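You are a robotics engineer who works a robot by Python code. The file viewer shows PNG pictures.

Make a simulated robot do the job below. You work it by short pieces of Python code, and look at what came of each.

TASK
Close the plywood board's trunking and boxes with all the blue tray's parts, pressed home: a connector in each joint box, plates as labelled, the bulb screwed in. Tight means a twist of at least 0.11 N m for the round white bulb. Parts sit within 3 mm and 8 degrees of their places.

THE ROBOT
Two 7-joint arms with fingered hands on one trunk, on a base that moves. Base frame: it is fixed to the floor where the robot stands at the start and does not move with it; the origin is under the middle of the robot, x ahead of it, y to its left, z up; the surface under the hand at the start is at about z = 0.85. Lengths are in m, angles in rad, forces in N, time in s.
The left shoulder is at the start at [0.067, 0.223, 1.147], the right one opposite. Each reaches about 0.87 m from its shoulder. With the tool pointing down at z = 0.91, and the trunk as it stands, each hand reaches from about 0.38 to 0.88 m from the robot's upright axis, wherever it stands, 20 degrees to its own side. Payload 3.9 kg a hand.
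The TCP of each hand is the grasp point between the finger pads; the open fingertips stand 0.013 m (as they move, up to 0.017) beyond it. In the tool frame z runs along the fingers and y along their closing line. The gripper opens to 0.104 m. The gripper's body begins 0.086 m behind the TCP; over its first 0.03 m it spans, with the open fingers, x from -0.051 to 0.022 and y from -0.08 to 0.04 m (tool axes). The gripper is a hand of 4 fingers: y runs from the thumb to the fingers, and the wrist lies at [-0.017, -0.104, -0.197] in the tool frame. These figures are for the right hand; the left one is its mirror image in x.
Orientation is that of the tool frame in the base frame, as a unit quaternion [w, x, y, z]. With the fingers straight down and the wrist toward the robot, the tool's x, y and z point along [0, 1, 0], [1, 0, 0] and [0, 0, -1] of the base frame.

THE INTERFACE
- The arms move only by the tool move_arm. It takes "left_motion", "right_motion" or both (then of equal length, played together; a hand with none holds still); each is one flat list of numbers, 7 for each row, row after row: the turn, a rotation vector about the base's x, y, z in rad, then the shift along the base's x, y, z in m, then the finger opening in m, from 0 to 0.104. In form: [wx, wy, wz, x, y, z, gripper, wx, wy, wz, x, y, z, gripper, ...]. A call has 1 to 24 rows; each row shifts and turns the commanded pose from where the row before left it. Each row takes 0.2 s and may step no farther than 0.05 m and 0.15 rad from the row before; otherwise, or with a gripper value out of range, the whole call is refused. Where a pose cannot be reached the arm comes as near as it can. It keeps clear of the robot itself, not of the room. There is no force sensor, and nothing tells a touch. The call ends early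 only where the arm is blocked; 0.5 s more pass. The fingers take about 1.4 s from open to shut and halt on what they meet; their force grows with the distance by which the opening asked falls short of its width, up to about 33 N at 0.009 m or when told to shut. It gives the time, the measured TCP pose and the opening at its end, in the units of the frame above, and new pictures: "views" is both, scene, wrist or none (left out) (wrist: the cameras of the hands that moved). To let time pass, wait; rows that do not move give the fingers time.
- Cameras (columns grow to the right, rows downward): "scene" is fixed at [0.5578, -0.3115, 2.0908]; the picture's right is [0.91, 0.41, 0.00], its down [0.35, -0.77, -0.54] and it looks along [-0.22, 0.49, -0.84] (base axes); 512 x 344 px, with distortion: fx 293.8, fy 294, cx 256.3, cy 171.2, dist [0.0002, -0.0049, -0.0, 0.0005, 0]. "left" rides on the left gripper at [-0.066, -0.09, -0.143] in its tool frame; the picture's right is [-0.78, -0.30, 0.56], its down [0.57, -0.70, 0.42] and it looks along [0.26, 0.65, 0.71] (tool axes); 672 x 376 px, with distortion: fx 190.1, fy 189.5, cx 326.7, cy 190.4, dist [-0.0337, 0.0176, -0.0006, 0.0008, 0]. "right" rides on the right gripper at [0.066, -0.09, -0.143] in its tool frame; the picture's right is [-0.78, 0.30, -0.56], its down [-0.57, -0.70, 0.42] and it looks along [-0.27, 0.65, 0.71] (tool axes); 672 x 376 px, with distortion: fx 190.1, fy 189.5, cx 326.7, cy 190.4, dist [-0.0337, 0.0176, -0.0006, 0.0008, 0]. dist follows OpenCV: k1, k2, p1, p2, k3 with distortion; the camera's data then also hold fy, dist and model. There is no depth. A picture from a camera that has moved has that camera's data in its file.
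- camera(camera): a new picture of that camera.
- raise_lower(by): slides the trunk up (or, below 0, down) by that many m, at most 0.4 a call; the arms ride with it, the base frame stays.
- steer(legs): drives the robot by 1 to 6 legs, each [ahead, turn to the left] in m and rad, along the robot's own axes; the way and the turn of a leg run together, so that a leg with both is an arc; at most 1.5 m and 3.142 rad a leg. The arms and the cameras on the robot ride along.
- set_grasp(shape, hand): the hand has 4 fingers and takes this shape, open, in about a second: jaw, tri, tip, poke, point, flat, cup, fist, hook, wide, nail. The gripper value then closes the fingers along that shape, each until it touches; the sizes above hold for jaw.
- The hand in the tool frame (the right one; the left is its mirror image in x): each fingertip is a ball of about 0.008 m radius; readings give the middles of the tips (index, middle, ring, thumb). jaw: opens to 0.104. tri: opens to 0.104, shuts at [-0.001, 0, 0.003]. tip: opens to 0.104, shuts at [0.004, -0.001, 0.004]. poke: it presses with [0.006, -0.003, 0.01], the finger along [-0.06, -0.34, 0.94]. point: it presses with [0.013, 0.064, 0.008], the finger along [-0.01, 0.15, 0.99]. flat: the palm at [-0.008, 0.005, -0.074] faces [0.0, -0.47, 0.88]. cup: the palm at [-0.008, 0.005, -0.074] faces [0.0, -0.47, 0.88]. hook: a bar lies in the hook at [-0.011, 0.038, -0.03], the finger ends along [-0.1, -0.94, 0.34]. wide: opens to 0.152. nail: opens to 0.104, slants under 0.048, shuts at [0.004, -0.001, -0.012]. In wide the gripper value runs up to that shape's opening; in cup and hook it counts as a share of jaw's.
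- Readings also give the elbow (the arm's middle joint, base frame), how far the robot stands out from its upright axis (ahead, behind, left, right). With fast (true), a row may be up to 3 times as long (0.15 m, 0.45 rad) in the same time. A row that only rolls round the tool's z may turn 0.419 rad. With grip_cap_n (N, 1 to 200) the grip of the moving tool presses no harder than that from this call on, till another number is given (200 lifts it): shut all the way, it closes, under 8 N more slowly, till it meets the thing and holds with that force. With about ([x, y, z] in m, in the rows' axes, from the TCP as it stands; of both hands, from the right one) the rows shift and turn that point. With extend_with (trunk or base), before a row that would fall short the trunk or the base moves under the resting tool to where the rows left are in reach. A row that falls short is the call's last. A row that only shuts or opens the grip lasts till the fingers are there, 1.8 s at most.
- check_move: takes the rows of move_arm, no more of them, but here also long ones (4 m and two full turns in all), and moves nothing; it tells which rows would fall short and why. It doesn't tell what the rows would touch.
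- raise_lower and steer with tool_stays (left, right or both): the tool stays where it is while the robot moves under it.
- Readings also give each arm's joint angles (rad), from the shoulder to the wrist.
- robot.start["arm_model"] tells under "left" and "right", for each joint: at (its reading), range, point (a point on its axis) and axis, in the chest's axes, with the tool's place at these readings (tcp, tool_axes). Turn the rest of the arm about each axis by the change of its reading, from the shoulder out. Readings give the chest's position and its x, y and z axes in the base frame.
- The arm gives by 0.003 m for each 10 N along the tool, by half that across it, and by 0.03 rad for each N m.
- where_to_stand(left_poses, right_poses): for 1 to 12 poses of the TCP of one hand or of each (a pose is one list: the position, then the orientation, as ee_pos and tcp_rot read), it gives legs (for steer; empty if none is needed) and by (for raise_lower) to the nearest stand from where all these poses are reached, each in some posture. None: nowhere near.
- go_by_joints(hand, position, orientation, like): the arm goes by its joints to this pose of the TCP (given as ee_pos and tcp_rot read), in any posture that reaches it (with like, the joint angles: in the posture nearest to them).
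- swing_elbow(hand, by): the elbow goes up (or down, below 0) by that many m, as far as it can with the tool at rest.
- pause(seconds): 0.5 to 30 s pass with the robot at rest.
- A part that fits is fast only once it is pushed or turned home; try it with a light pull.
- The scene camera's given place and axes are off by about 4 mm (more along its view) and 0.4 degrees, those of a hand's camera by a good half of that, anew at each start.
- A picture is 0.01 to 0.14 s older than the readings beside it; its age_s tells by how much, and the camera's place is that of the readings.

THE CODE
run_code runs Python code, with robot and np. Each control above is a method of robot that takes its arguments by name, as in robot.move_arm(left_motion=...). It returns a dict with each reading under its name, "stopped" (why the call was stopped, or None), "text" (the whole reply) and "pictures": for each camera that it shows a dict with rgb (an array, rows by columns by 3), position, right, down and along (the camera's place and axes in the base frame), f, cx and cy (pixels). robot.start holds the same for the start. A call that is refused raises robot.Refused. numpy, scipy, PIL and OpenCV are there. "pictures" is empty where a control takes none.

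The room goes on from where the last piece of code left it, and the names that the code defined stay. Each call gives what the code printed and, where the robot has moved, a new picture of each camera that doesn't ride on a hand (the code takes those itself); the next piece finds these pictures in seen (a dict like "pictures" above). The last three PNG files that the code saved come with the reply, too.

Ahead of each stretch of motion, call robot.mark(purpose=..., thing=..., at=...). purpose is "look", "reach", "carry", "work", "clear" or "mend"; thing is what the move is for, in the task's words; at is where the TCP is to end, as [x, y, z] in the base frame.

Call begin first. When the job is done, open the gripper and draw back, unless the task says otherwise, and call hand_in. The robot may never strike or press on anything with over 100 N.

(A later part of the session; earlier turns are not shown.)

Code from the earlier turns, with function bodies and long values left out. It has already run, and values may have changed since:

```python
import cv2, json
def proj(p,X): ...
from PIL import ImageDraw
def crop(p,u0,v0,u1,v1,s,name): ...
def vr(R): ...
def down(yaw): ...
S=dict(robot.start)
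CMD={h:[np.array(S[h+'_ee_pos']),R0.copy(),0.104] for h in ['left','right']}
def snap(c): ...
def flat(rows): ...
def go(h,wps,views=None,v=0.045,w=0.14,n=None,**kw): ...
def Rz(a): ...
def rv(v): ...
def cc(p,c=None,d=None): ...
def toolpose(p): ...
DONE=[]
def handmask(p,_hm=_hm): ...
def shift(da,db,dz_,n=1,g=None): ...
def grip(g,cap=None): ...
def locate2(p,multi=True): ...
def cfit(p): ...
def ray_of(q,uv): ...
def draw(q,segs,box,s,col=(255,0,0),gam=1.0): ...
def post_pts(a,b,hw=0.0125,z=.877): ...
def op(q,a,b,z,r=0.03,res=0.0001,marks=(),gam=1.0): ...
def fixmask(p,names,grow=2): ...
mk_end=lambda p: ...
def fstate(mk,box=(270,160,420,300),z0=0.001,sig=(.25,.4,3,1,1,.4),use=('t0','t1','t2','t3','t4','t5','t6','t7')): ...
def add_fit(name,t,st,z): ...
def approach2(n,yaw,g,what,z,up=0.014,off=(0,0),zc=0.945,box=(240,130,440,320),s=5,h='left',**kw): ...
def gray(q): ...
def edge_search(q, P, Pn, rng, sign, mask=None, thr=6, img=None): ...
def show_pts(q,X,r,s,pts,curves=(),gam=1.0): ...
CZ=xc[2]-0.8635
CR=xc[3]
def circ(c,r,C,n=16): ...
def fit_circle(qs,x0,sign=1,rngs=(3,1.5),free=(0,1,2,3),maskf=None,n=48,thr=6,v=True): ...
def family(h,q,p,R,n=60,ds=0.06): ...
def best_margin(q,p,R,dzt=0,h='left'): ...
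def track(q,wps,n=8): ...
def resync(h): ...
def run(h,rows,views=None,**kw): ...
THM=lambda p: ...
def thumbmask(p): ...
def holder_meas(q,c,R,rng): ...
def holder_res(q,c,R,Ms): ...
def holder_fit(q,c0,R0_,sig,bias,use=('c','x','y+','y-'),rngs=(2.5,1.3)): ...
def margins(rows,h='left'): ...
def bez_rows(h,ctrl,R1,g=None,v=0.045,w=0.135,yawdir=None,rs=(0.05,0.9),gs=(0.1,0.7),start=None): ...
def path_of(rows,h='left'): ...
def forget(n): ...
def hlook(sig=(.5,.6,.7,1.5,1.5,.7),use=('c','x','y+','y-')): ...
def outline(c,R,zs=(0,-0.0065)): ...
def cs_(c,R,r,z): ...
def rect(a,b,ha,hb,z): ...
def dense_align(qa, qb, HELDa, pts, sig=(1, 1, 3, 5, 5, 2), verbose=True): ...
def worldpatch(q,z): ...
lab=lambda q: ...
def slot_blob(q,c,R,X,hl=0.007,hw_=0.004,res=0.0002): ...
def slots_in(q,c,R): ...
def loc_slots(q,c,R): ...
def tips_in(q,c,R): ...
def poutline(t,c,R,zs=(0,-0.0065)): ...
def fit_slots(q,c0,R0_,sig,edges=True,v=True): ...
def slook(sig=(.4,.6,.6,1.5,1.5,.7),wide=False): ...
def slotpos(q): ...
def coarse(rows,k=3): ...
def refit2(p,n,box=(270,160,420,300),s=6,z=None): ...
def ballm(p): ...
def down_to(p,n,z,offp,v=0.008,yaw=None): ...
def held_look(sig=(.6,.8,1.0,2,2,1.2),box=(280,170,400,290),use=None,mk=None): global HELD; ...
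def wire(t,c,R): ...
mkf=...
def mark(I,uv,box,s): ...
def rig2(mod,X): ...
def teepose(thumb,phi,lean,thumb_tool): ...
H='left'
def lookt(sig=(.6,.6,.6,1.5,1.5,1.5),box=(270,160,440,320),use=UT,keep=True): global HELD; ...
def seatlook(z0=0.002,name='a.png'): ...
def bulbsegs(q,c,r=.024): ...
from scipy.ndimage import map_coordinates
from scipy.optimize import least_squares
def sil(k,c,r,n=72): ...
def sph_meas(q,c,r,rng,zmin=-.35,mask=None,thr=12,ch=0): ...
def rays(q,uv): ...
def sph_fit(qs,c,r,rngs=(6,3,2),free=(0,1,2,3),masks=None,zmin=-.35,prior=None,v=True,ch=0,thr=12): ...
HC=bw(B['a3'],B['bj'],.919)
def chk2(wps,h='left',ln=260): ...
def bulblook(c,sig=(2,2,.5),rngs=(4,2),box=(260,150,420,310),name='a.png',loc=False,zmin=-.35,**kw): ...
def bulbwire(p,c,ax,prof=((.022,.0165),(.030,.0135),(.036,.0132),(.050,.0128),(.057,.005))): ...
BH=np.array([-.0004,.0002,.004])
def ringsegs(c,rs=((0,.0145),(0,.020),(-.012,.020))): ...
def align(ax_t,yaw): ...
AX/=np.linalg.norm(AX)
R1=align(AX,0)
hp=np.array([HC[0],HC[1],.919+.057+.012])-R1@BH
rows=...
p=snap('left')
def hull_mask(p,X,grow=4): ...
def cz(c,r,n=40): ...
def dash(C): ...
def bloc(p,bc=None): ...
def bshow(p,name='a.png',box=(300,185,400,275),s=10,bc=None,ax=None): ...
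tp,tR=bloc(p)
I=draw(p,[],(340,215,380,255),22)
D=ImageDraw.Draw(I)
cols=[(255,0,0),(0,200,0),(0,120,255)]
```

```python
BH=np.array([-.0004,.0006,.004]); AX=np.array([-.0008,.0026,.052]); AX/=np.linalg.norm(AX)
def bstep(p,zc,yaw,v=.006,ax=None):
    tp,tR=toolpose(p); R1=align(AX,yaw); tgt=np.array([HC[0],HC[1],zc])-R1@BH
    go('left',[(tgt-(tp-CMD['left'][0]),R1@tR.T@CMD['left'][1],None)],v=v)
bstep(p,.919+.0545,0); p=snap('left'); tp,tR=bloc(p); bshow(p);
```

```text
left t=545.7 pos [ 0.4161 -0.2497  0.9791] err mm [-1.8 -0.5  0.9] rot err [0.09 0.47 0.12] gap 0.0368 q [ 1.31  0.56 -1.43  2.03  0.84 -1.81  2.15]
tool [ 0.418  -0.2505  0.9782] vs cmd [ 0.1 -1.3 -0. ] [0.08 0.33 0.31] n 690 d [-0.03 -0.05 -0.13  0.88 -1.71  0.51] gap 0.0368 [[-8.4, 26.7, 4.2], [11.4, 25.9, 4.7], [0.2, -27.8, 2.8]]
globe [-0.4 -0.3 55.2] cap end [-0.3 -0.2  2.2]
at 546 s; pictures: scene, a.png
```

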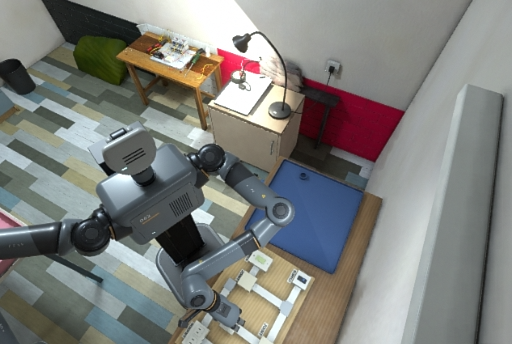

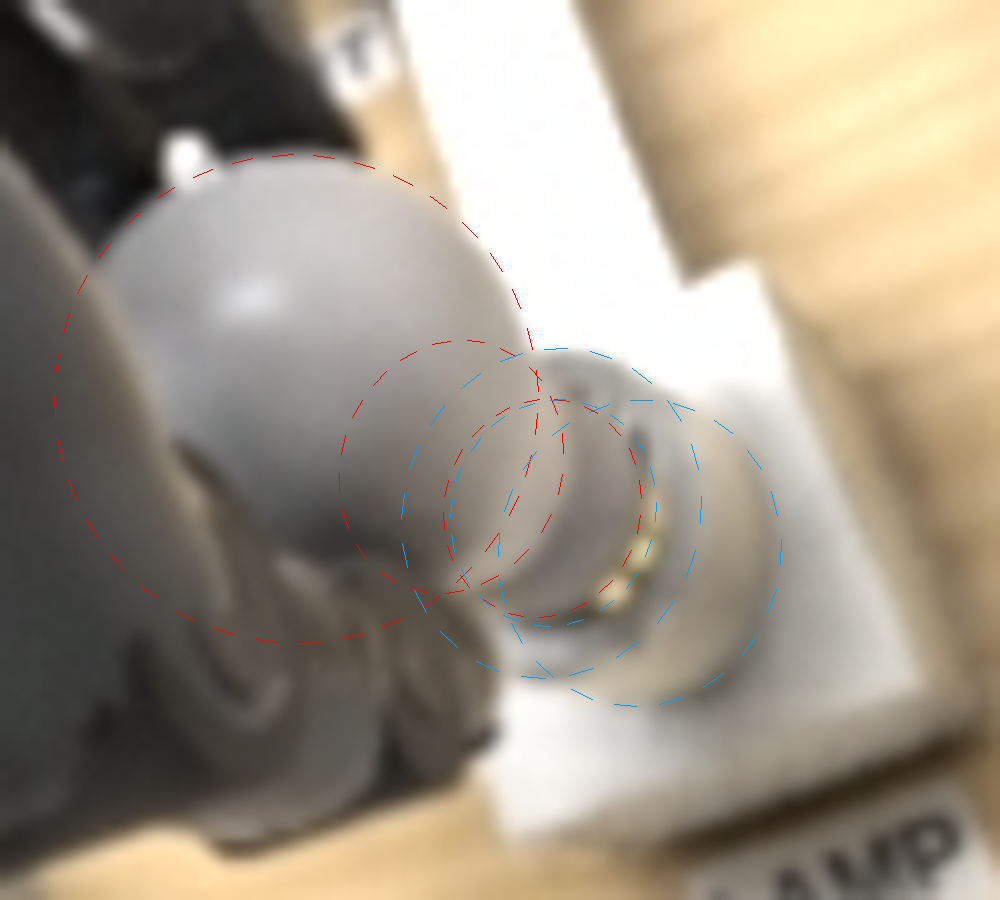

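```python
def sph_meas2(q,c,r,rng,mask,thr=10):
    k=cc(q); X,U=sil(k,c,r,96); uv=proj(k,X); n=proj(k,X+U*1e-4)-uv; tg=np.roll(uv,-1,0)-np.roll(uv,1,0); nn=np.c_[tg[:,1],-tg[:,0]]; nn*=np.sign((nn*n).sum(1))[:,None]; nn/=np.linalg.norm(nn,axis=1)[:,None]
    im=np.asarray(q['rgb']).astype(float); s=np.arange(-rng-1,rng+1.01,.25); out=[]
    for i in range(len(X)):
        if X[i,2]-c[2]<-.45*r: continue
        pts=uv[i]+s[:,None]*nn[i]
        if mask[pts[:,1].astype(int),pts[:,0].astype(int)].any(): continue
        v=np.stack([map_coordinates(im[...,ch],[pts[:,1],pts[:,0]],order=1) for ch in range(3)],1); dv=v[:-8]-v[8:]; g=np.linalg.norm(dv,axis=1)/1.73; j=int(np.argmax(g))
        if g[j]<thr*2 or j in(0,len(g)-1): continue
        w=np.clip(g-.6*g[j],0,None)*(abs(np.arange(len(g))-j)<8); ss=(w*s[4:-4]).sum()/w.sum(); out.append(list(uv[i]+ss*nn[i])+[np.sign(dv[j].sum())])
    return np.array(out)
def globe(p,c,sig,rngs=(3,2),bias=.0004):
    c0=np.array(c,float); c=c0.copy(); m_=mkf(p)
    for rng in rngs:
        m=sph_meas2(p,c,.0227,rng,m_); D=np.array([ray_of(p,u[:2])[1] for u in m]); D/=np.linalg.norm(D,axis=1)[:,None]; o=cc(p)['position']
        f=lambda y:np.r_[(np.linalg.norm(np.cross(y*1e-3-o,D),axis=1)-.0227-bias*m[:,2])*1e3*.5,(y-c0*1e3)/np.array(sig)*.4]
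        s=least_squares(f,c*1e3,loss='soft_l1',f_scale=.25); c=s.x*1e-3
    p['sm']=m[:,:2]; p['bc']=c; return c,len(m),float(np.std(s.fun[:-3])*2)
BLOG=[]
def bcheck(name='a.png',bc=None,sig=(.5,.5,2)):
    p=snap('left'); tp,tR=bloc(p,bc); c0=tp+tR@BH if bc is None else np.array(bc)
    c1,n,sd=globe(p,c0,(1.5,1.5,.4)); ih=tR.T@(c1-tp)
    c2,n,sd=globe(p,[HC[0],HC[1],c0[2]],(.15,.15,5))
    print(' in hand',(ih*1e3).round(2),'| on axis: off',((c2-HC)*1e3).round(2),'n',n,'sd',round(sd,2),'| yaw',round(np.degrees(np.arctan2(tR[1,1],tR[0,1])),1),'tool z',round((tp[2]-.919)*1e3,2))
    I=bshow(p,None,box=(290,180,410,290),s=8,bc=c2,ax=np.array([0,0,-1.])); D=ImageDraw.Draw(I)
    for u in p['sm']: a=(u+.5-np.array([290,180]))*8; D.ellipse([a[0]-1,a[1]-1,a[0]+1,a[1]+1],fill=(0,200,0))
    I.save(name); BLOG.append(p); return p
shift(.3,.3,-8,n=2); p=bcheck()
```

```text
left t=546.4 pos [ 0.4168 -0.25    0.9706] err mm [-1.4 -1.   0.4] rot err [0.02 0.39 0.2 ] gap 0.0364 q [ 1.32  0.56 -1.45  2.02  0.84 -1.79  2.17]
tool [ 0.4186 -0.2506  0.9704] vs cmd [ 0.4 -1.6  0.2] [0.12 0.25 0.37] n 708 d [-0.04 -0.09 -0.16  0.28 -2.5   1.19] gap 0.0364 [[-8.4, 26.7, 4.2], [11.4, 25.9, 4.7], [0.2, -27.8, 2.8]]
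 in hand [-1.03  0.65  3.97] | on axis: off [ 4.00e-02 -8.00e-01  4.76e+01] n 30 sd 0.29 | yaw -0.0 tool z 51.39
globe [ 0.  -0.8 47.6] cap end [ 0.  -0.8 -5.4]
at 546 s; pictures: scene, a.png
```

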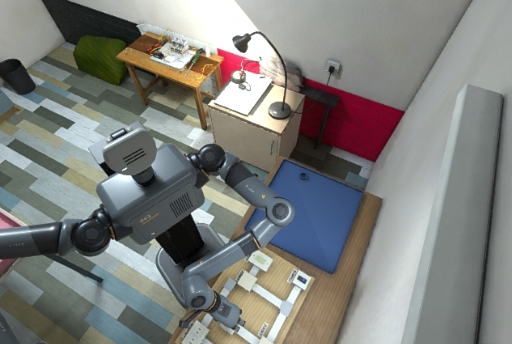

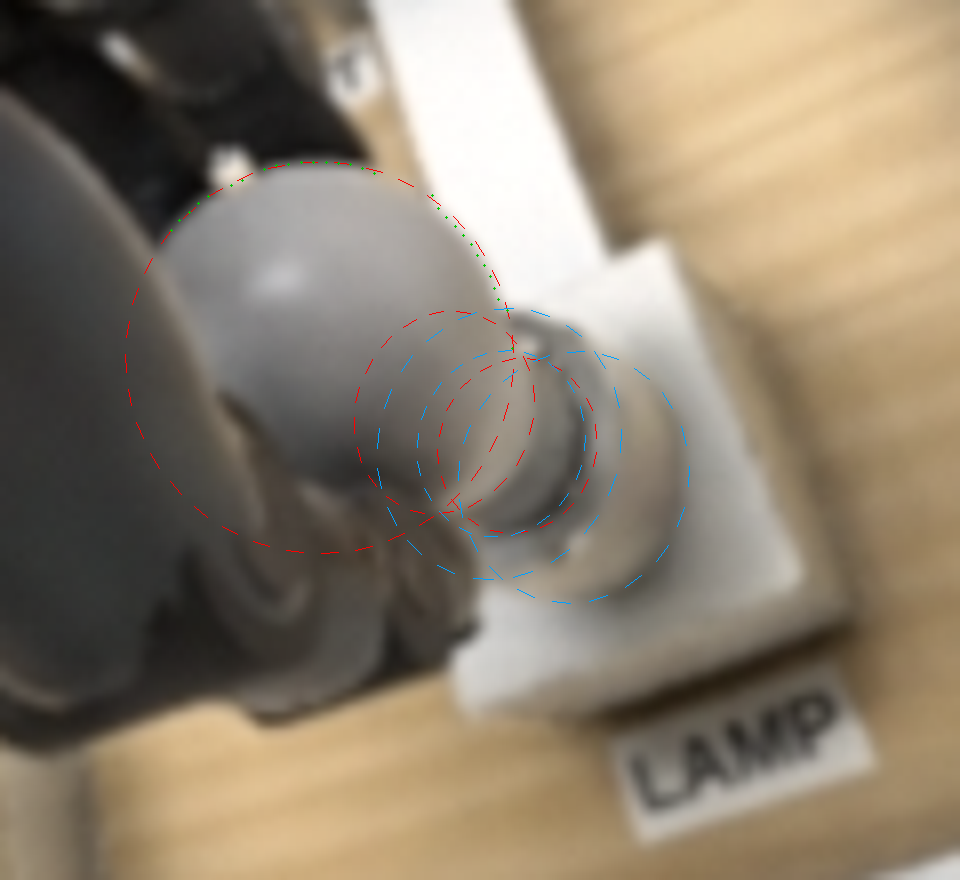

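```python
BH=np.array([-.0008,.0006,.004])
shift(0,.6,-6,n=2); p=bcheck()
```

```text
left t=547.2 pos [ 0.4189 -0.2487  0.9673] err mm [ 0.6 -0.3  3.1] rot err [-0.07  0.15 -0.04] gap 0.0366 q [ 1.31  0.55 -1.46  2.02  0.83 -1.78  2.17]
tool [ 0.4188 -0.2502  0.9665] vs cmd [ 0.5 -1.9  2.2] [-0.07  0.12  0.33] n 709 d [-0.08 -0.07 -0.2   1.34 -2.7   1.46] gap 0.0366 [[-8.4, 26.7, 4.2], [10.7, 24.7, 3.9], [0.2, -27.8, 2.8]]
 in hand [-0.4   0.97  3.94] | on axis: off [ 4.000e-02 -1.700e-01  4.453e+01] n 32 sd 0.32 | yaw -0.1 tool z 47.46
globe [ 0.  -0.2 44.5] cap end [ 0.  -0.2 -8.5]
at 547 s; pictures: scene, a.png
```

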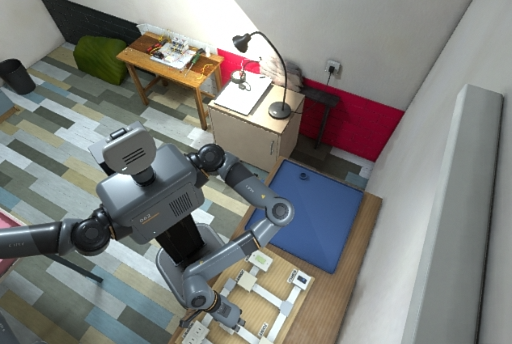

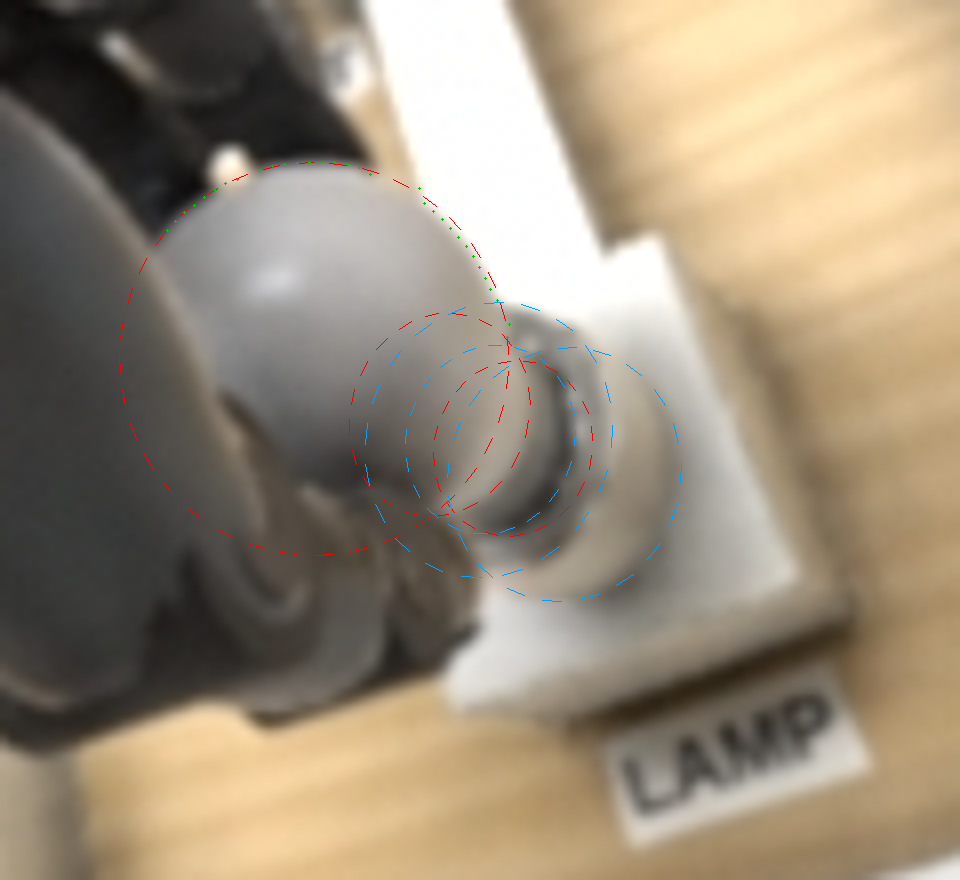

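```python
def twist(deg,dzmm,dxy=(0,0),g=None,w=.125,ease=True,about=None,**kw):
    n=max(2,int(np.ceil(abs(np.radians(deg))/w))+(1 if ease else 0)); wt=np.ones(n)
    if ease: wt[0]=.5; wt[-1]=.5
    wt/=wt.sum(); p0,R0_,g0=CMD['left']; off=R0_@BH if about is None else about; rows=[]; g=g0 if g is None else g
    for k in wt:
        Rk=Rz(deg*k); sh=off-Rk@off; off=Rk@off
        rows.append([0,0,np.radians(deg*k),sh[0]+dxy[0]*1e-3*k,sh[1]+dxy[1]*1e-3*k,dzmm*1e-3*k,g])
    return np.array(rows)
robot.mark(purpose='work',thing='bulb',at=[float(HC[0]),float(HC[1]),.964])
run('left',twist(-65,0)); p=bcheck()
```

```text
left t=549.7 pos [ 0.419  -0.2484  0.9659] err mm [-0.2  0.   1.7] rot err [ 0.53 -0.01  0.04] gap 0.0368 q [ 1.34  0.89 -1.56  2.16  0.78 -0.97  1.13]
tool [ 0.4194 -0.2493  0.9651] vs cmd [ 0.2 -0.9  0.9] [ 0.45 -0.24  0.2 ] n 507 d [-0.06 -0.09 -0.16  0.44 -0.98  0.36] gap 0.0368 [[-8.4, 26.7, 4.2], [10.9, 26.4, 4.1], [0.2, -27.8, 2.8]]
 in hand [-0.85  1.06  3.93] | on axis: off [ 0.08  0.14 42.22] n 36 sd 0.3 | yaw -65.2 tool z 46.11
globe [ 0.1  0.1 42.2] cap end [  0.1   0.1 -10.8]
at 550 s; pictures: scene, a.png
```

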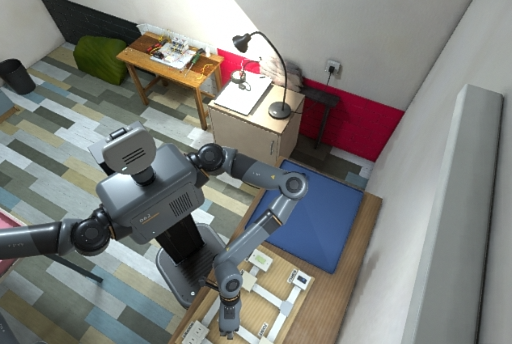

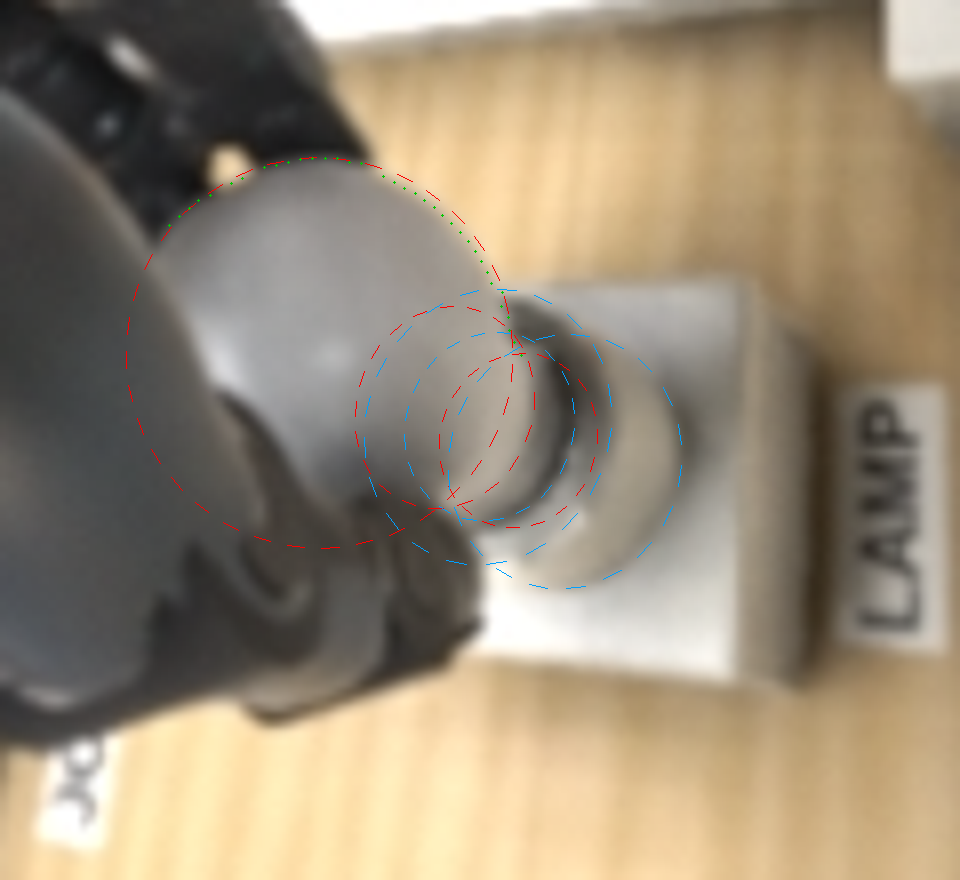

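```python
print(S.get("left joints allow a turn about the tool's z of"))
rows=twist(-65,-1.4); print(robot.check_move(left_motion=flat(rows))['text'][:80]); run('left',rows); p=bcheck(); print(S['left_elbow'])
```

```text
[3.665, -2.094]
every row is in reach
left fingertips at the last pose, as now bent (base frame)
left t=552.3 pos [ 0.4199 -0.2504  0.9645] err mm [ 0.3 -1.1  1.7] rot err [ 0.04 -0.07  0.2 ] gap 0.0372 q [ 1.45  0.83 -1.48  1.85  1.93 -0.83 -0.7 ]
tool [ 0.4189 -0.2509  0.9646] vs cmd [-0.7 -1.6  1.7] [-0.05 -0.1   0.62] n 483 d [-0.08 -0.1  -0.09 -1.06  0.24  0.06] gap 0.0372 [[-8.4, 26.7, 4.2], [11.0, 25.8, 4.2], [0.2, -27.8, 2.8]]
 in hand [-0.47  1.05  3.93] | on axis: off [-4.400e-01  3.000e-02  4.277e+01] n 36 sd 0.14 | yaw -129.8 tool z 45.56
globe [-0.4  0.  42.8] cap end [ -0.4   0.  -10.2]
[0.4687, 0.1525, 1.2636]
at 552 s; pictures: scene, a.png
```

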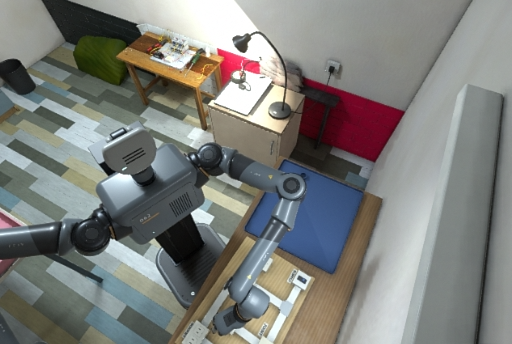

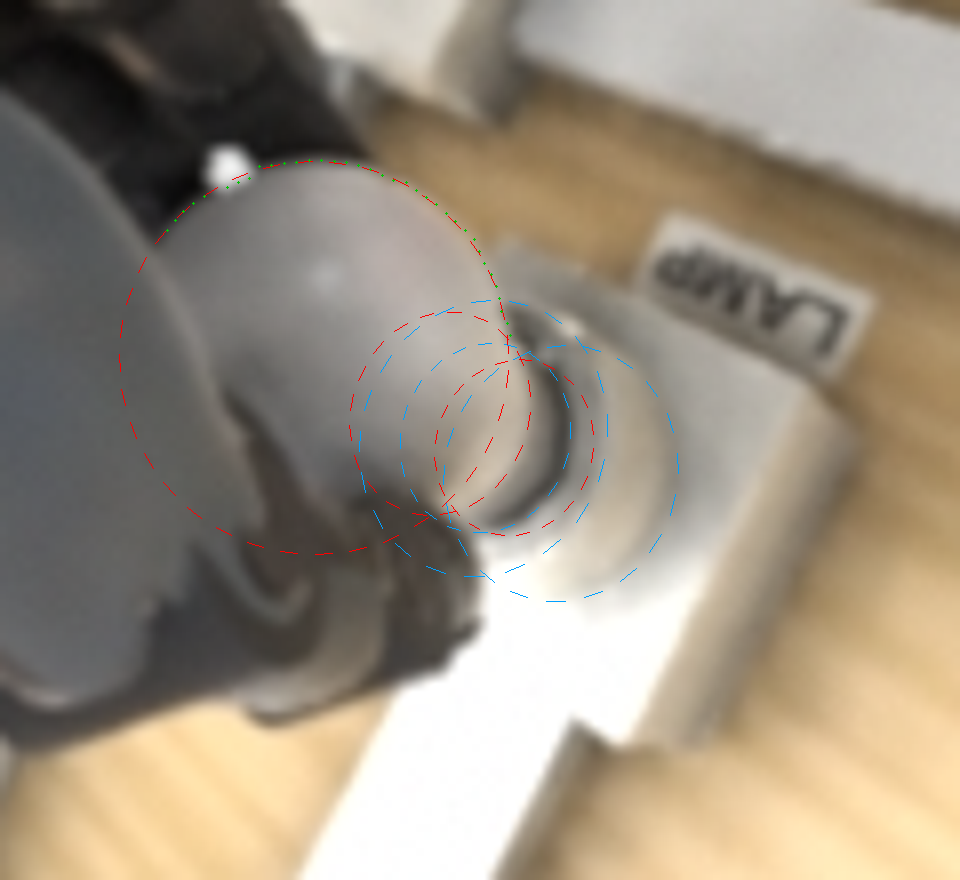

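```python
rows=twist(-80,-.5,dxy=(.3,.2)); tx=robot.check_move(left_motion=flat(rows))['text']; print(tx[:80],margins(rows))
if tx.startswith('every'): run('left',rows); p=bcheck(); print(S['left_elbow'],S.get("left joints allow a turn about the tool's z of"))
```

```text
every row is in reach
left fingertips at the last pose, as now bent (base frame) ([0.7, 0.75, 0.81, 0.78, 0.76, 0.72, 0.64, 0.57, 0.5, 0.47, 0.46, 0.45, 0.45], array([ 1.7 ,  0.36, -1.67,  1.25,  2.38, -1.55, -2.16]))
left t=555.3 pos [ 0.4186 -0.2497  0.9656] err mm [-0.4  0.1  3.3] rot err [-0.3  -0.56  0.09] gap 0.0372 q [ 1.46  0.39 -1.35  1.32  2.06 -1.72 -2.01]
tool [ 0.4188 -0.2498  0.9645] vs cmd [-0.3 -0.   2.2] [-0.18 -0.37  0.28] n 707 d [-0.09  0.03 -0.11  0.16  0.81 -0.73] gap 0.0372 [[-8.4, 26.7, 4.2], [10.8, 26.5, 3.2], [0.2, -27.8, 2.8]]
 in hand [-0.11  1.27  3.95] | on axis: off [1.00e-02 1.10e+00 4.28e+01] n 36 sd 0.28 | yaw 149.9 tool z 45.52
globe [ 0.   1.1 42.8] cap end [  0.    1.1 -10.2]
[0.4418, 0.0348, 1.2329] [1.222, -1.745]
at 555 s; pictures: scene, a.png
```

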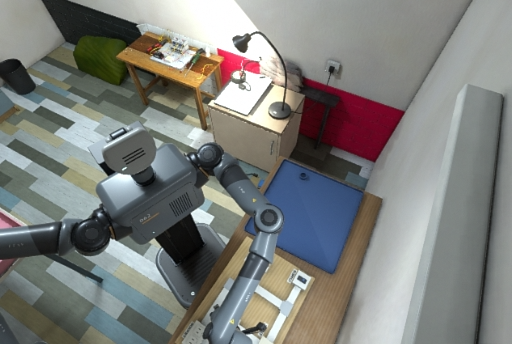

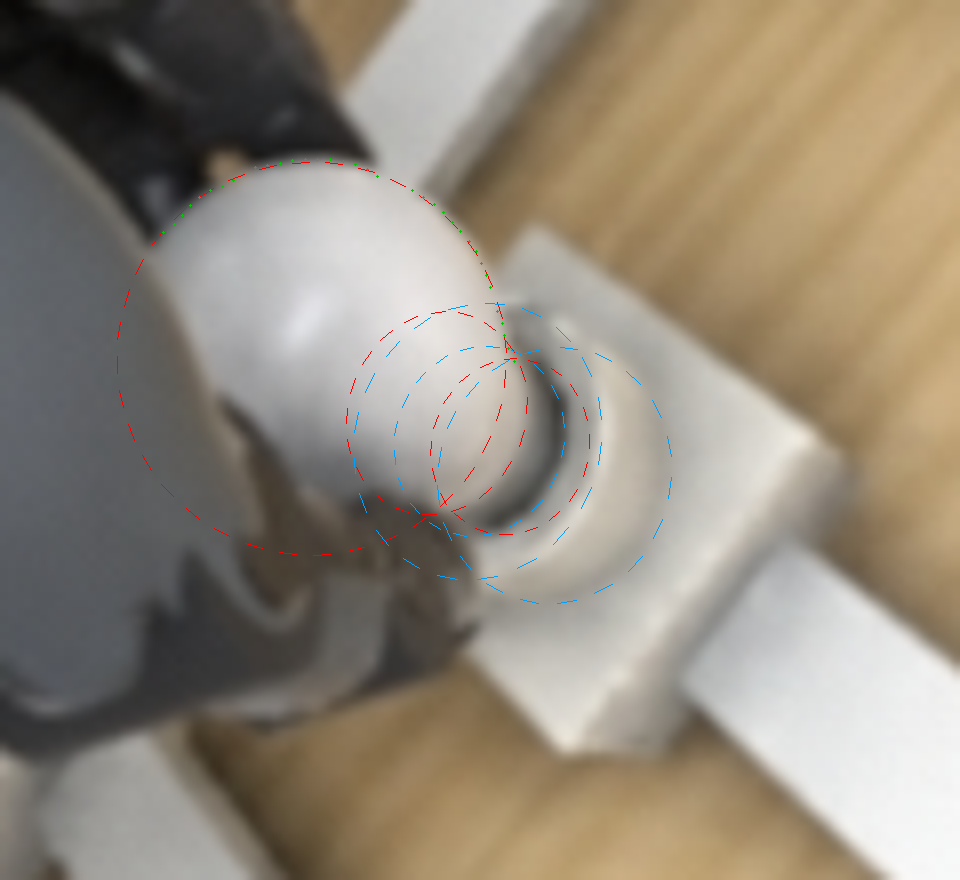

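```python
def back(yaw_to,zt,e,g=0.056,w=.145,gend=0.05):
    p0,R0_,g0=CMD['left']; y0=np.degrees(np.arctan2(R0_[1,1],R0_[0,1])); y0=y0-360 if y0>60 else y0
    deg=yaw_to-y0; n=int(np.ceil(np.radians(deg)/w))+1; wt=np.ones(n); wt[0]=wt[-1]=.5; wt/=wt.sum(); s=np.cumsum(wt)
    tilt=vr(down(y0).T@R0_); rows=[]; pp,Rp=p0,R0_; ax0=p0+R0_@BH; ax1=np.array([HC[0],HC[1],.919+zt*1e-3])-np.r_[e,0]*1e-3
    for i,k in enumerate(s):
        Rk=down(y0+deg*k)@rv(tilt*(1-k)); pk=ax0+(ax1-ax0)*min(1,k*2)*np.array([0,0,1])+(ax1-ax0)*k*np.array([1,1,0])-Rk@BH
        rows.append(list(vr(Rk@Rp.T))+list(pk-pp)+[g if i<n-2 else gend]); pp,Rp=pk,Rk
    return np.array(rows)
BH=np.array([-.0004,.0008,.004])
rows=back(8,43.0,(.4,-1.5)); print(len(rows),np.linalg.norm(rows[:,:3],axis=1).max(),robot.check_move(left_motion=flat(coarse(rows,3)))['text'][:80])
robot.mark(purpose='work',thing='bulb',at=[float(HC[0]),float(HC[1]),.966])
grip(0.056); p=bcheck('b.png',bc=[HC[0],HC[1],.9615])
```

```text
28 0.14121405876385992 every row is in reach
left fingertips at the last pose, as now bent (base frame)
left t=556.6 pos [ 0.4197 -0.2503  0.9642] err mm [ 0.7 -0.5  1.9] rot err [-0.34 -0.72  0.19] gap 0.0556 q [ 1.46  0.39 -1.35  1.32  2.06 -1.71 -2.  ]
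Traceback (most recent call last):
  File "code382", line 12, in <module>
    grip(0.056); p=bcheck('b.png',bc=[HC[0],HC[1],.9615])
                   ~~~~~~^^^^^^^^^^^^^^^^^^^^^^^^^^^^^^^^
  File "code377", line 21, in bcheck
    p=snap('left'); tp,tR=bloc(p,bc); c0=tp+tR@BH if bc is None else np.array(bc)
                          ~~~~^^^^^^
  File "code374", line 7, in bloc
    X=np.vstack([sil(cc(p),bc,.0235)[0],cz(bc+[0,0,-.05],.014)]); X2=np.vstack([cz((HC[0],HC[1],.919),.0195),cz((HC[0],HC[1],.894),.0195)])
                                        ~~^^^^^^^^^^^^^^^^^^^^
  File "code374", line 3, in cz
    def cz(c,r,n=40): return np.array([np.array(c)+[r*np.cos(t),r*np.sin(t),0] for t in np.linspace(0,2*np.pi,n+1)])
                                       ~~~~~~~~~~~^~~~~~~~~~~~~~~~~~~~~~~~~~~~
ValueError: operands could not be broadcast together with shapes (6,) (3,)
at 557 s; pictures: scene
```

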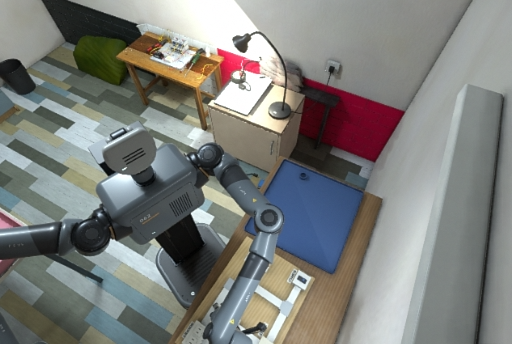

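```python
p=bcheck('b.png',bc=np.array([HC[0],HC[1],.9615]))
```

```text
tool [ 0.4193 -0.2498  0.9641] vs cmd [ 0.3 -0.   1.8] [-0.3  -0.57  0.37] n 697 d [-0.07 -0.   -0.13 -0.01 -0.04 -0.32] gap 0.0556 [[-9.7, 35.6, 3.8], [11.3, 35.8, 3.7], [0.0, -35.9, 3.1]]
 in hand [0.85 0.66 2.53] | on axis: off [1.000e-02 1.100e-01 4.315e+01] n 37 sd 0.3 | yaw 149.9 tool z 45.11
globe [ 0.   0.1 43.2] cap end [ 0.   0.1 -9.8]
at 557 s; pictures: b.png
```

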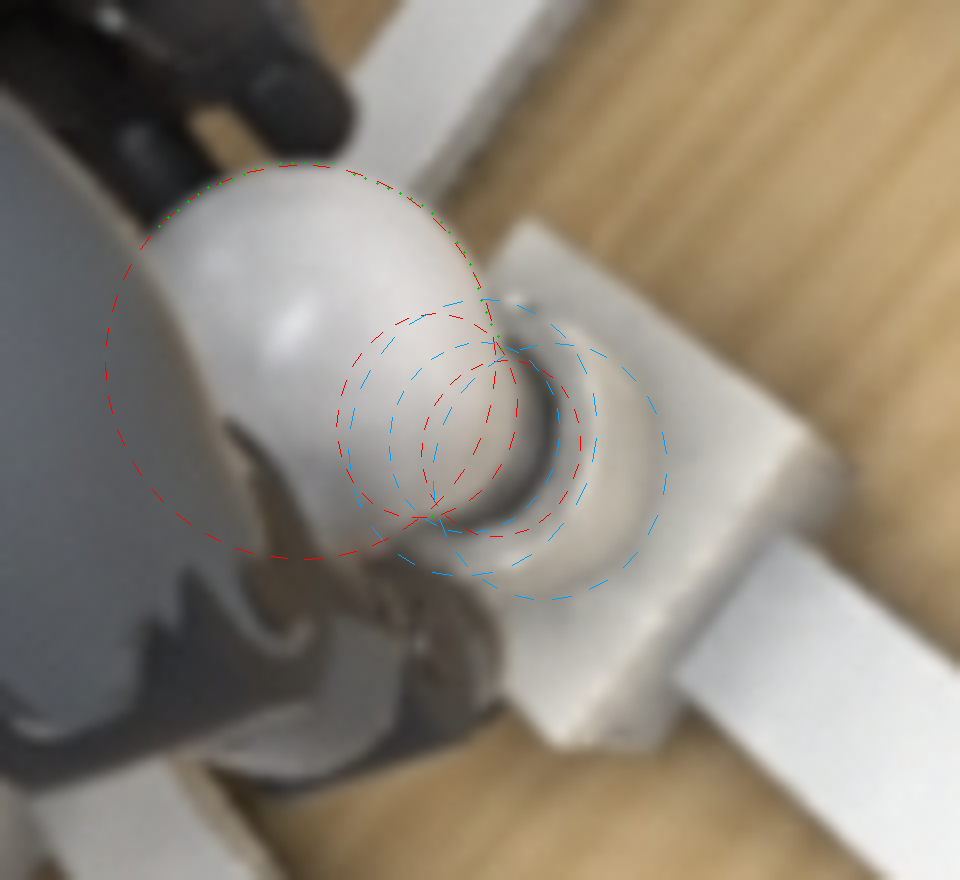

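```python
rows=back(5,42.3,(.4,-1.5)); run('left',rows); p=bcheck('a.png',bc=np.array([HC[0],HC[1],.9615]))
```

```text
left t=562.9 pos [ 0.4177 -0.2495  0.9646] err mm [ 0.1 -0.8 -0.7] rot err [ 0.22  0.58 -0.06] gap 0.0491 q [ 1.32  0.52 -1.49  2.    0.83 -1.83  2.28]
tool [ 0.4182 -0.2503  0.9648] vs cmd [ 0.6 -1.6 -0.5] [0.27 0.5  0.32] n 692 d [-0.06 -0.07 -0.13  0.33 -2.27  0.64] gap 0.0491 [[-10.3, 33.2, 4.1], [11.1, 31.6, 3.3], [0.4, -32.6, 2.7]]
 in hand [-0.72  1.26  3.25] | on axis: off [ 0.05 -0.29 43.37] n 28 sd 0.49 | yaw 5.3 tool z 45.82
globe [ 0.  -0.3 43.4] cap end [ 0.  -0.3 -9.6]
at 563 s; pictures: scene, a.png
```

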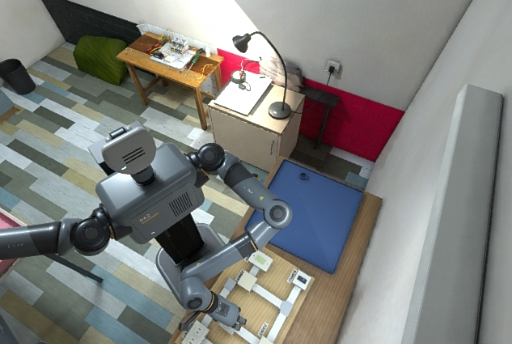

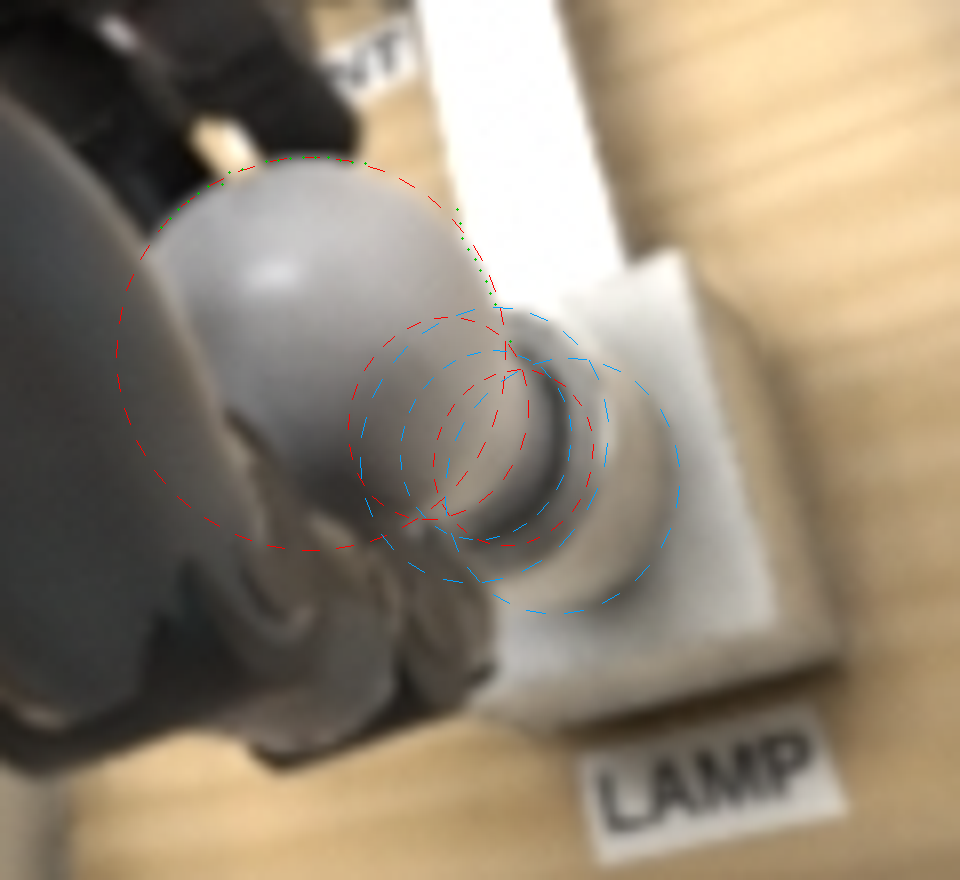

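```python
grip(0.03,7)
rows=np.vstack([[[0,0,0,0,0,-.0018,.03]],twist(-105,-1.5,dxy=(.3,-.2))]); run('left',rows); p=bcheck('b.png')
rows=twist(-110,-1.4,dxy=(-.1,-1.0)); run('left',rows); p=bcheck('a.png')
```

```text
left t=564.2 pos [ 0.4173 -0.249   0.9654] err mm [-0.3 -0.3  0.1] rot err [0.3  0.66 0.11] gap 0.0393 q [ 1.32  0.52 -1.49  2.    0.83 -1.83  2.28]
left t=568.1 pos [ 0.4188 -0.2479  0.9639] err mm [-0.4  0.7  1.9] rot err [ 0.44 -0.27  0.13] gap 0.0382 q [ 1.62  0.94 -1.79  2.08  1.35 -0.46  0.29]
tool [ 0.4188 -0.2501  0.9633] vs cmd [-0.5 -1.6  1.3] [ 0.3  -0.35  0.34] n 483 d [-0.05 -0.05 -0.1   0.13 -1.07  1.89] gap 0.0382 [[-8.3, 27.0, 4.1], [10.5, 26.1, 3.4], [0.4, -27.2, 2.4]]
 in hand [-0.84  1.2   3.96] | on axis: off [-8.800e-01 -2.000e-02  4.095e+01] n 28 sd 0.24 | yaw -99.7 tool z 44.29
globe [-0.9 -0.  41. ] cap end [ -0.9  -0.  -12. ]
left t=572.0 pos [ 0.4187 -0.2513  0.9614] err mm [-0.4 -0.3  0.8] rot err [-0.48 -0.54  0.26] gap 0.038 q [ 1.47  0.35 -1.37  1.23  2.09 -1.74 -2.03]
tool [ 0.4193 -0.2512  0.9611] vs cmd [ 0.2 -0.2  0.5] [-0.34 -0.33  0.6 ] n 673 d [-0.16 -0.05 -0.13  0.52  0.26 -1.42] gap 0.038 [[-9.5, 27.7, 3.3], [10.7, 26.2, 4.0], [0.4, -27.2, 2.4]]
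 in hand [-0.01  1.93  3.95] | on axis: off [-0.000e+00  3.000e-02  3.949e+01] n 35 sd 0.19 | yaw 150.6 tool z 42.08
globe [-0.   0.  39.5] cap end [ -0.    0.  -13.5]
at 572 s; pictures: scene, b.png, a.png
```

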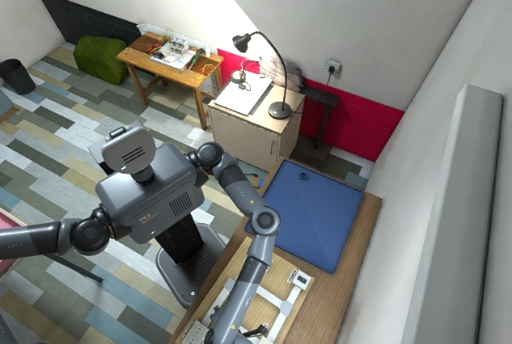

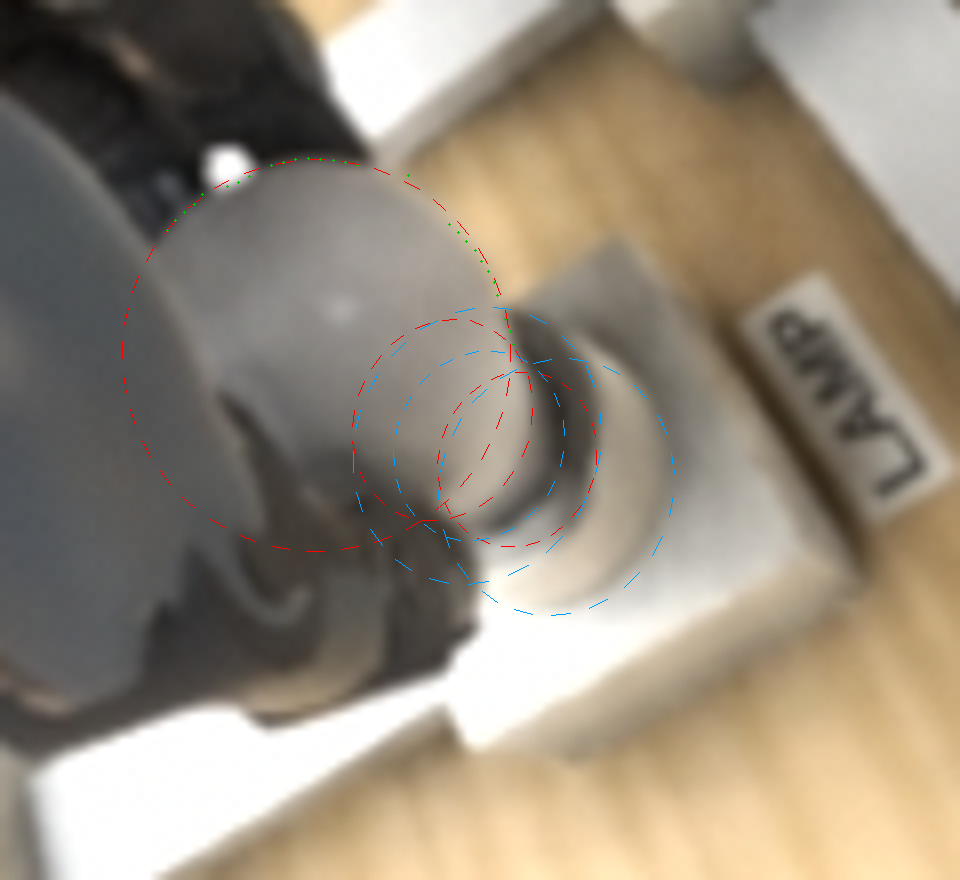

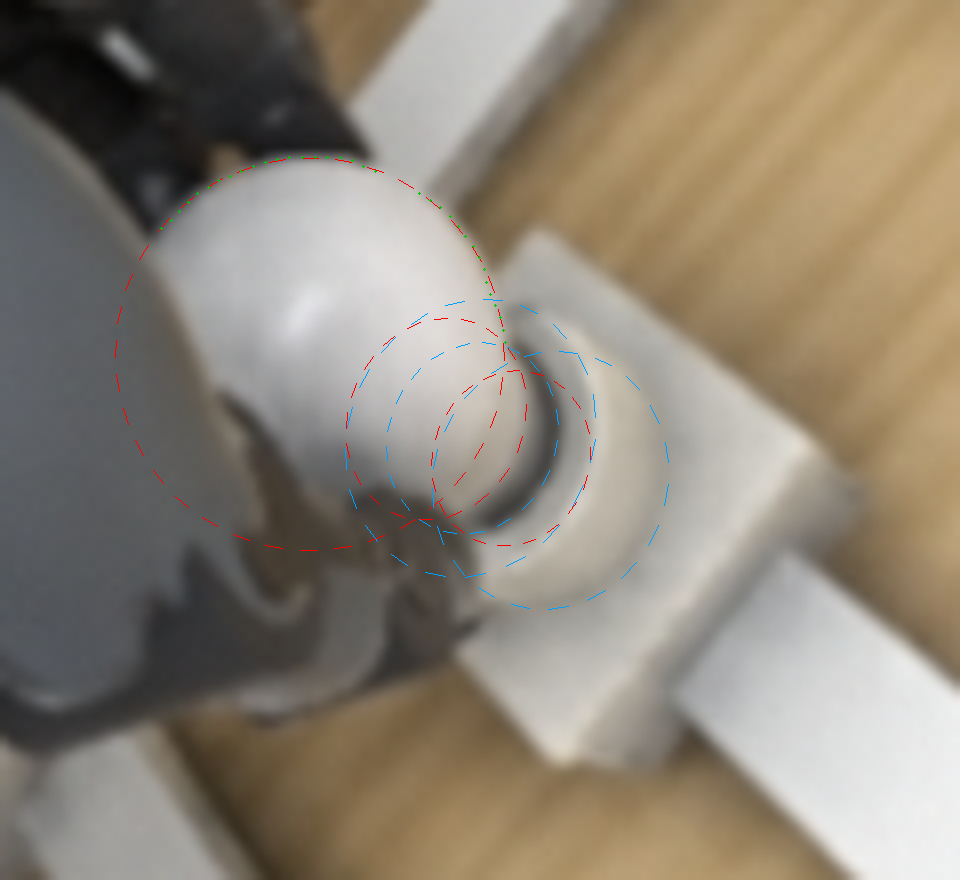

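```python
grip(0.056); p=bcheck('b.png',bc=np.array([HC[0],HC[1],.9585]))
h=(p['bc'][2]-.919)*1e3
run('left',back(5,h-.3,(.4,-1.5))); p=bcheck('a.png',bc=np.array([HC[0],HC[1],.9585]))
```

```text
left t=573.3 pos [ 0.4192 -0.2517  0.9609] err mm [ 0.1 -0.7  0.3] rot err [-0.42 -0.64  0.41] gap 0.0552 q [ 1.47  0.35 -1.37  1.23  2.09 -1.74 -2.03]
tool [ 0.4198 -0.2516  0.9606] vs cmd [ 0.7 -0.6 -0. ] [-0.26 -0.45  0.6 ] n 681 d [-0.13 -0.01 -0.11  0.39  0.36 -1.48] gap 0.0552 [[-9.9, 36.1, 4.3], [11.0, 35.1, 4.0], [0.9, -37.1, 2.5]]
 in hand [-0.49  1.57  2.06] | on axis: off [1.000e-02 6.000e-02 3.972e+01] n 39 sd 0.23 | yaw 150.6 tool z 41.59
globe [ 0.   0.1 39.7] cap end [  0.    0.1 -13.3]
left t=579.6 pos [ 0.419 -0.251  0.962] err mm [ 1.4 -2.3 -0.4] rot err [-0.19  0.64  0.43] gap 0.0498 q [ 1.39  0.53 -1.54  2.    0.88 -1.78  2.33]
tool [ 0.419  -0.2512  0.9622] vs cmd [ 1.4 -2.4 -0.2] [-0.06  0.46  0.62] n 692 d [-0.08 -0.08 -0.18  1.38 -1.85  0.96] gap 0.0498 [[-10.2, 32.9, 4.1], [11.3, 32.1, 3.6], [0.5, -33.7, 3.7]]
 in hand [0.25 0.11 3.67] | on axis: off [ 0.04 -0.19 39.67] n 28 sd 0.4 | yaw 5.6 tool z 43.18
globe [ 0.  -0.2 39.7] cap end [  0.   -0.2 -13.3]
at 580 s; pictures: scene, b.png, a.png
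```

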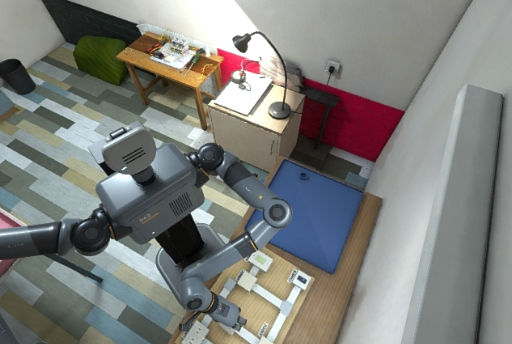

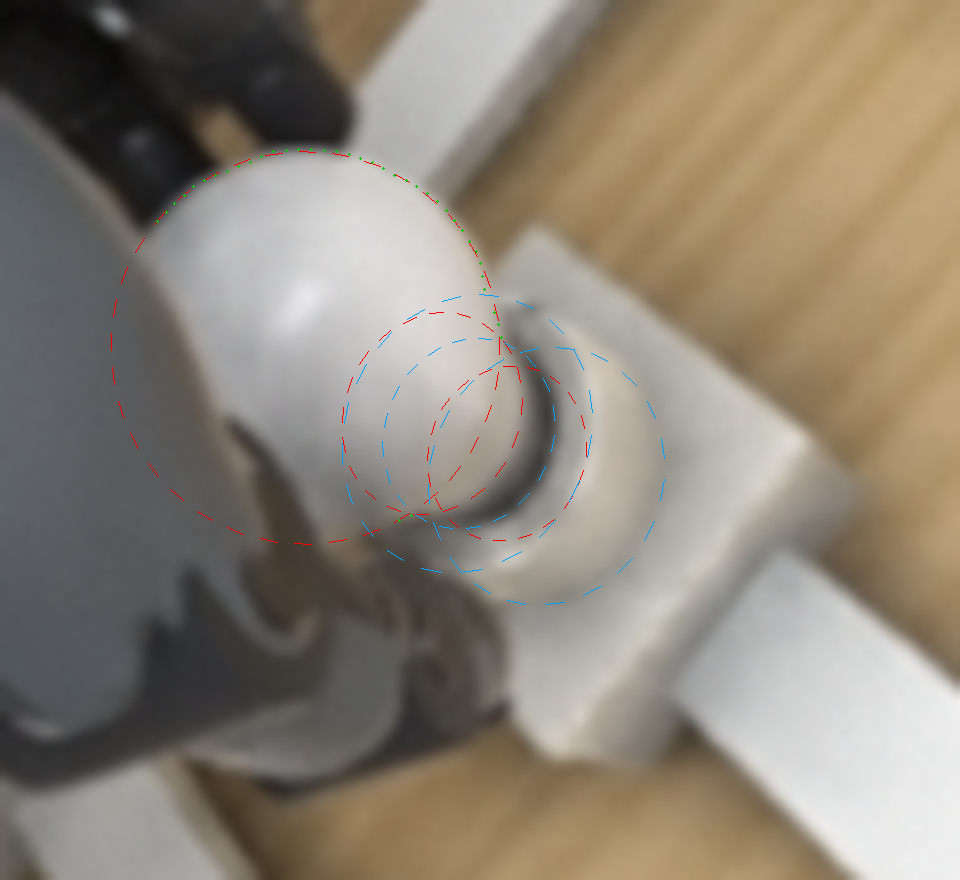

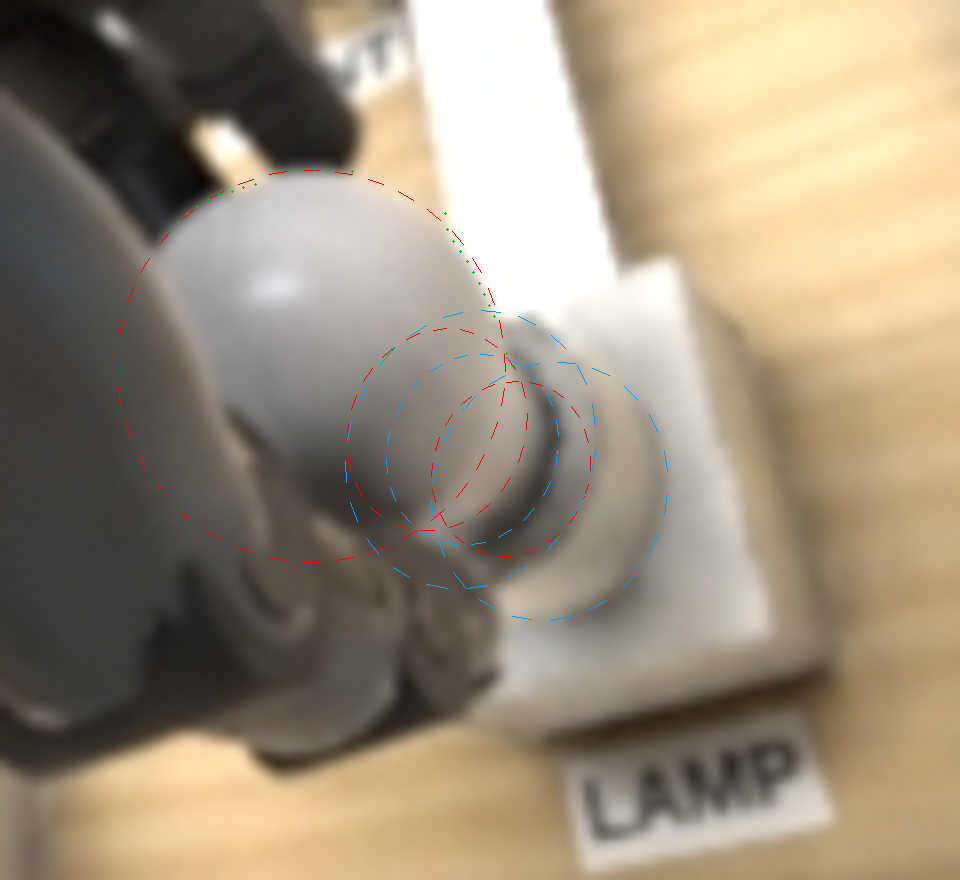

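```python
grip(0.03,7)
rows=np.vstack([[[0,0,0,0,0,-.0012,.03]],twist(-105,-1.6,dxy=(.6,0))]); run('left',rows); p=bcheck('b.png')
```

```text
left t=580.9 pos [ 0.4189 -0.2507  0.9615] err mm [ 1.3 -2.  -0.9] rot err [-0.03  0.65  0.27] gap 0.0389 q [ 1.39  0.53 -1.55  2.    0.88 -1.78  2.33]
left t=584.8 pos [ 0.4187 -0.2495  0.9604] err mm [-0.8 -1.1  0.8] rot err [ 0.22 -0.13  0.02] gap 0.0389 q [ 1.7   0.91 -1.9   2.07  1.36 -0.37  0.33]
tool [ 0.4191 -0.25    0.9604] vs cmd [-0.5 -1.6  0.8] [ 0.1  -0.17  0.25] n 464 d [-0.09 -0.08 -0.09  0.25  0.06  1.16] gap 0.0389 [[-8.7, 27.8, 4.5], [11.2, 26.8, 2.6], [0.2, -27.5, 2.9]]
 in hand [0.1  1.86 3.94] | on axis: off [-6.000e-02 -1.000e-02  3.891e+01] n 27 sd 0.23 | yaw -99.8 tool z 41.38
globe [-0.1 -0.  38.9] cap end [ -0.1  -0.  -14.1]
at 585 s; pictures: scene, b.png
```

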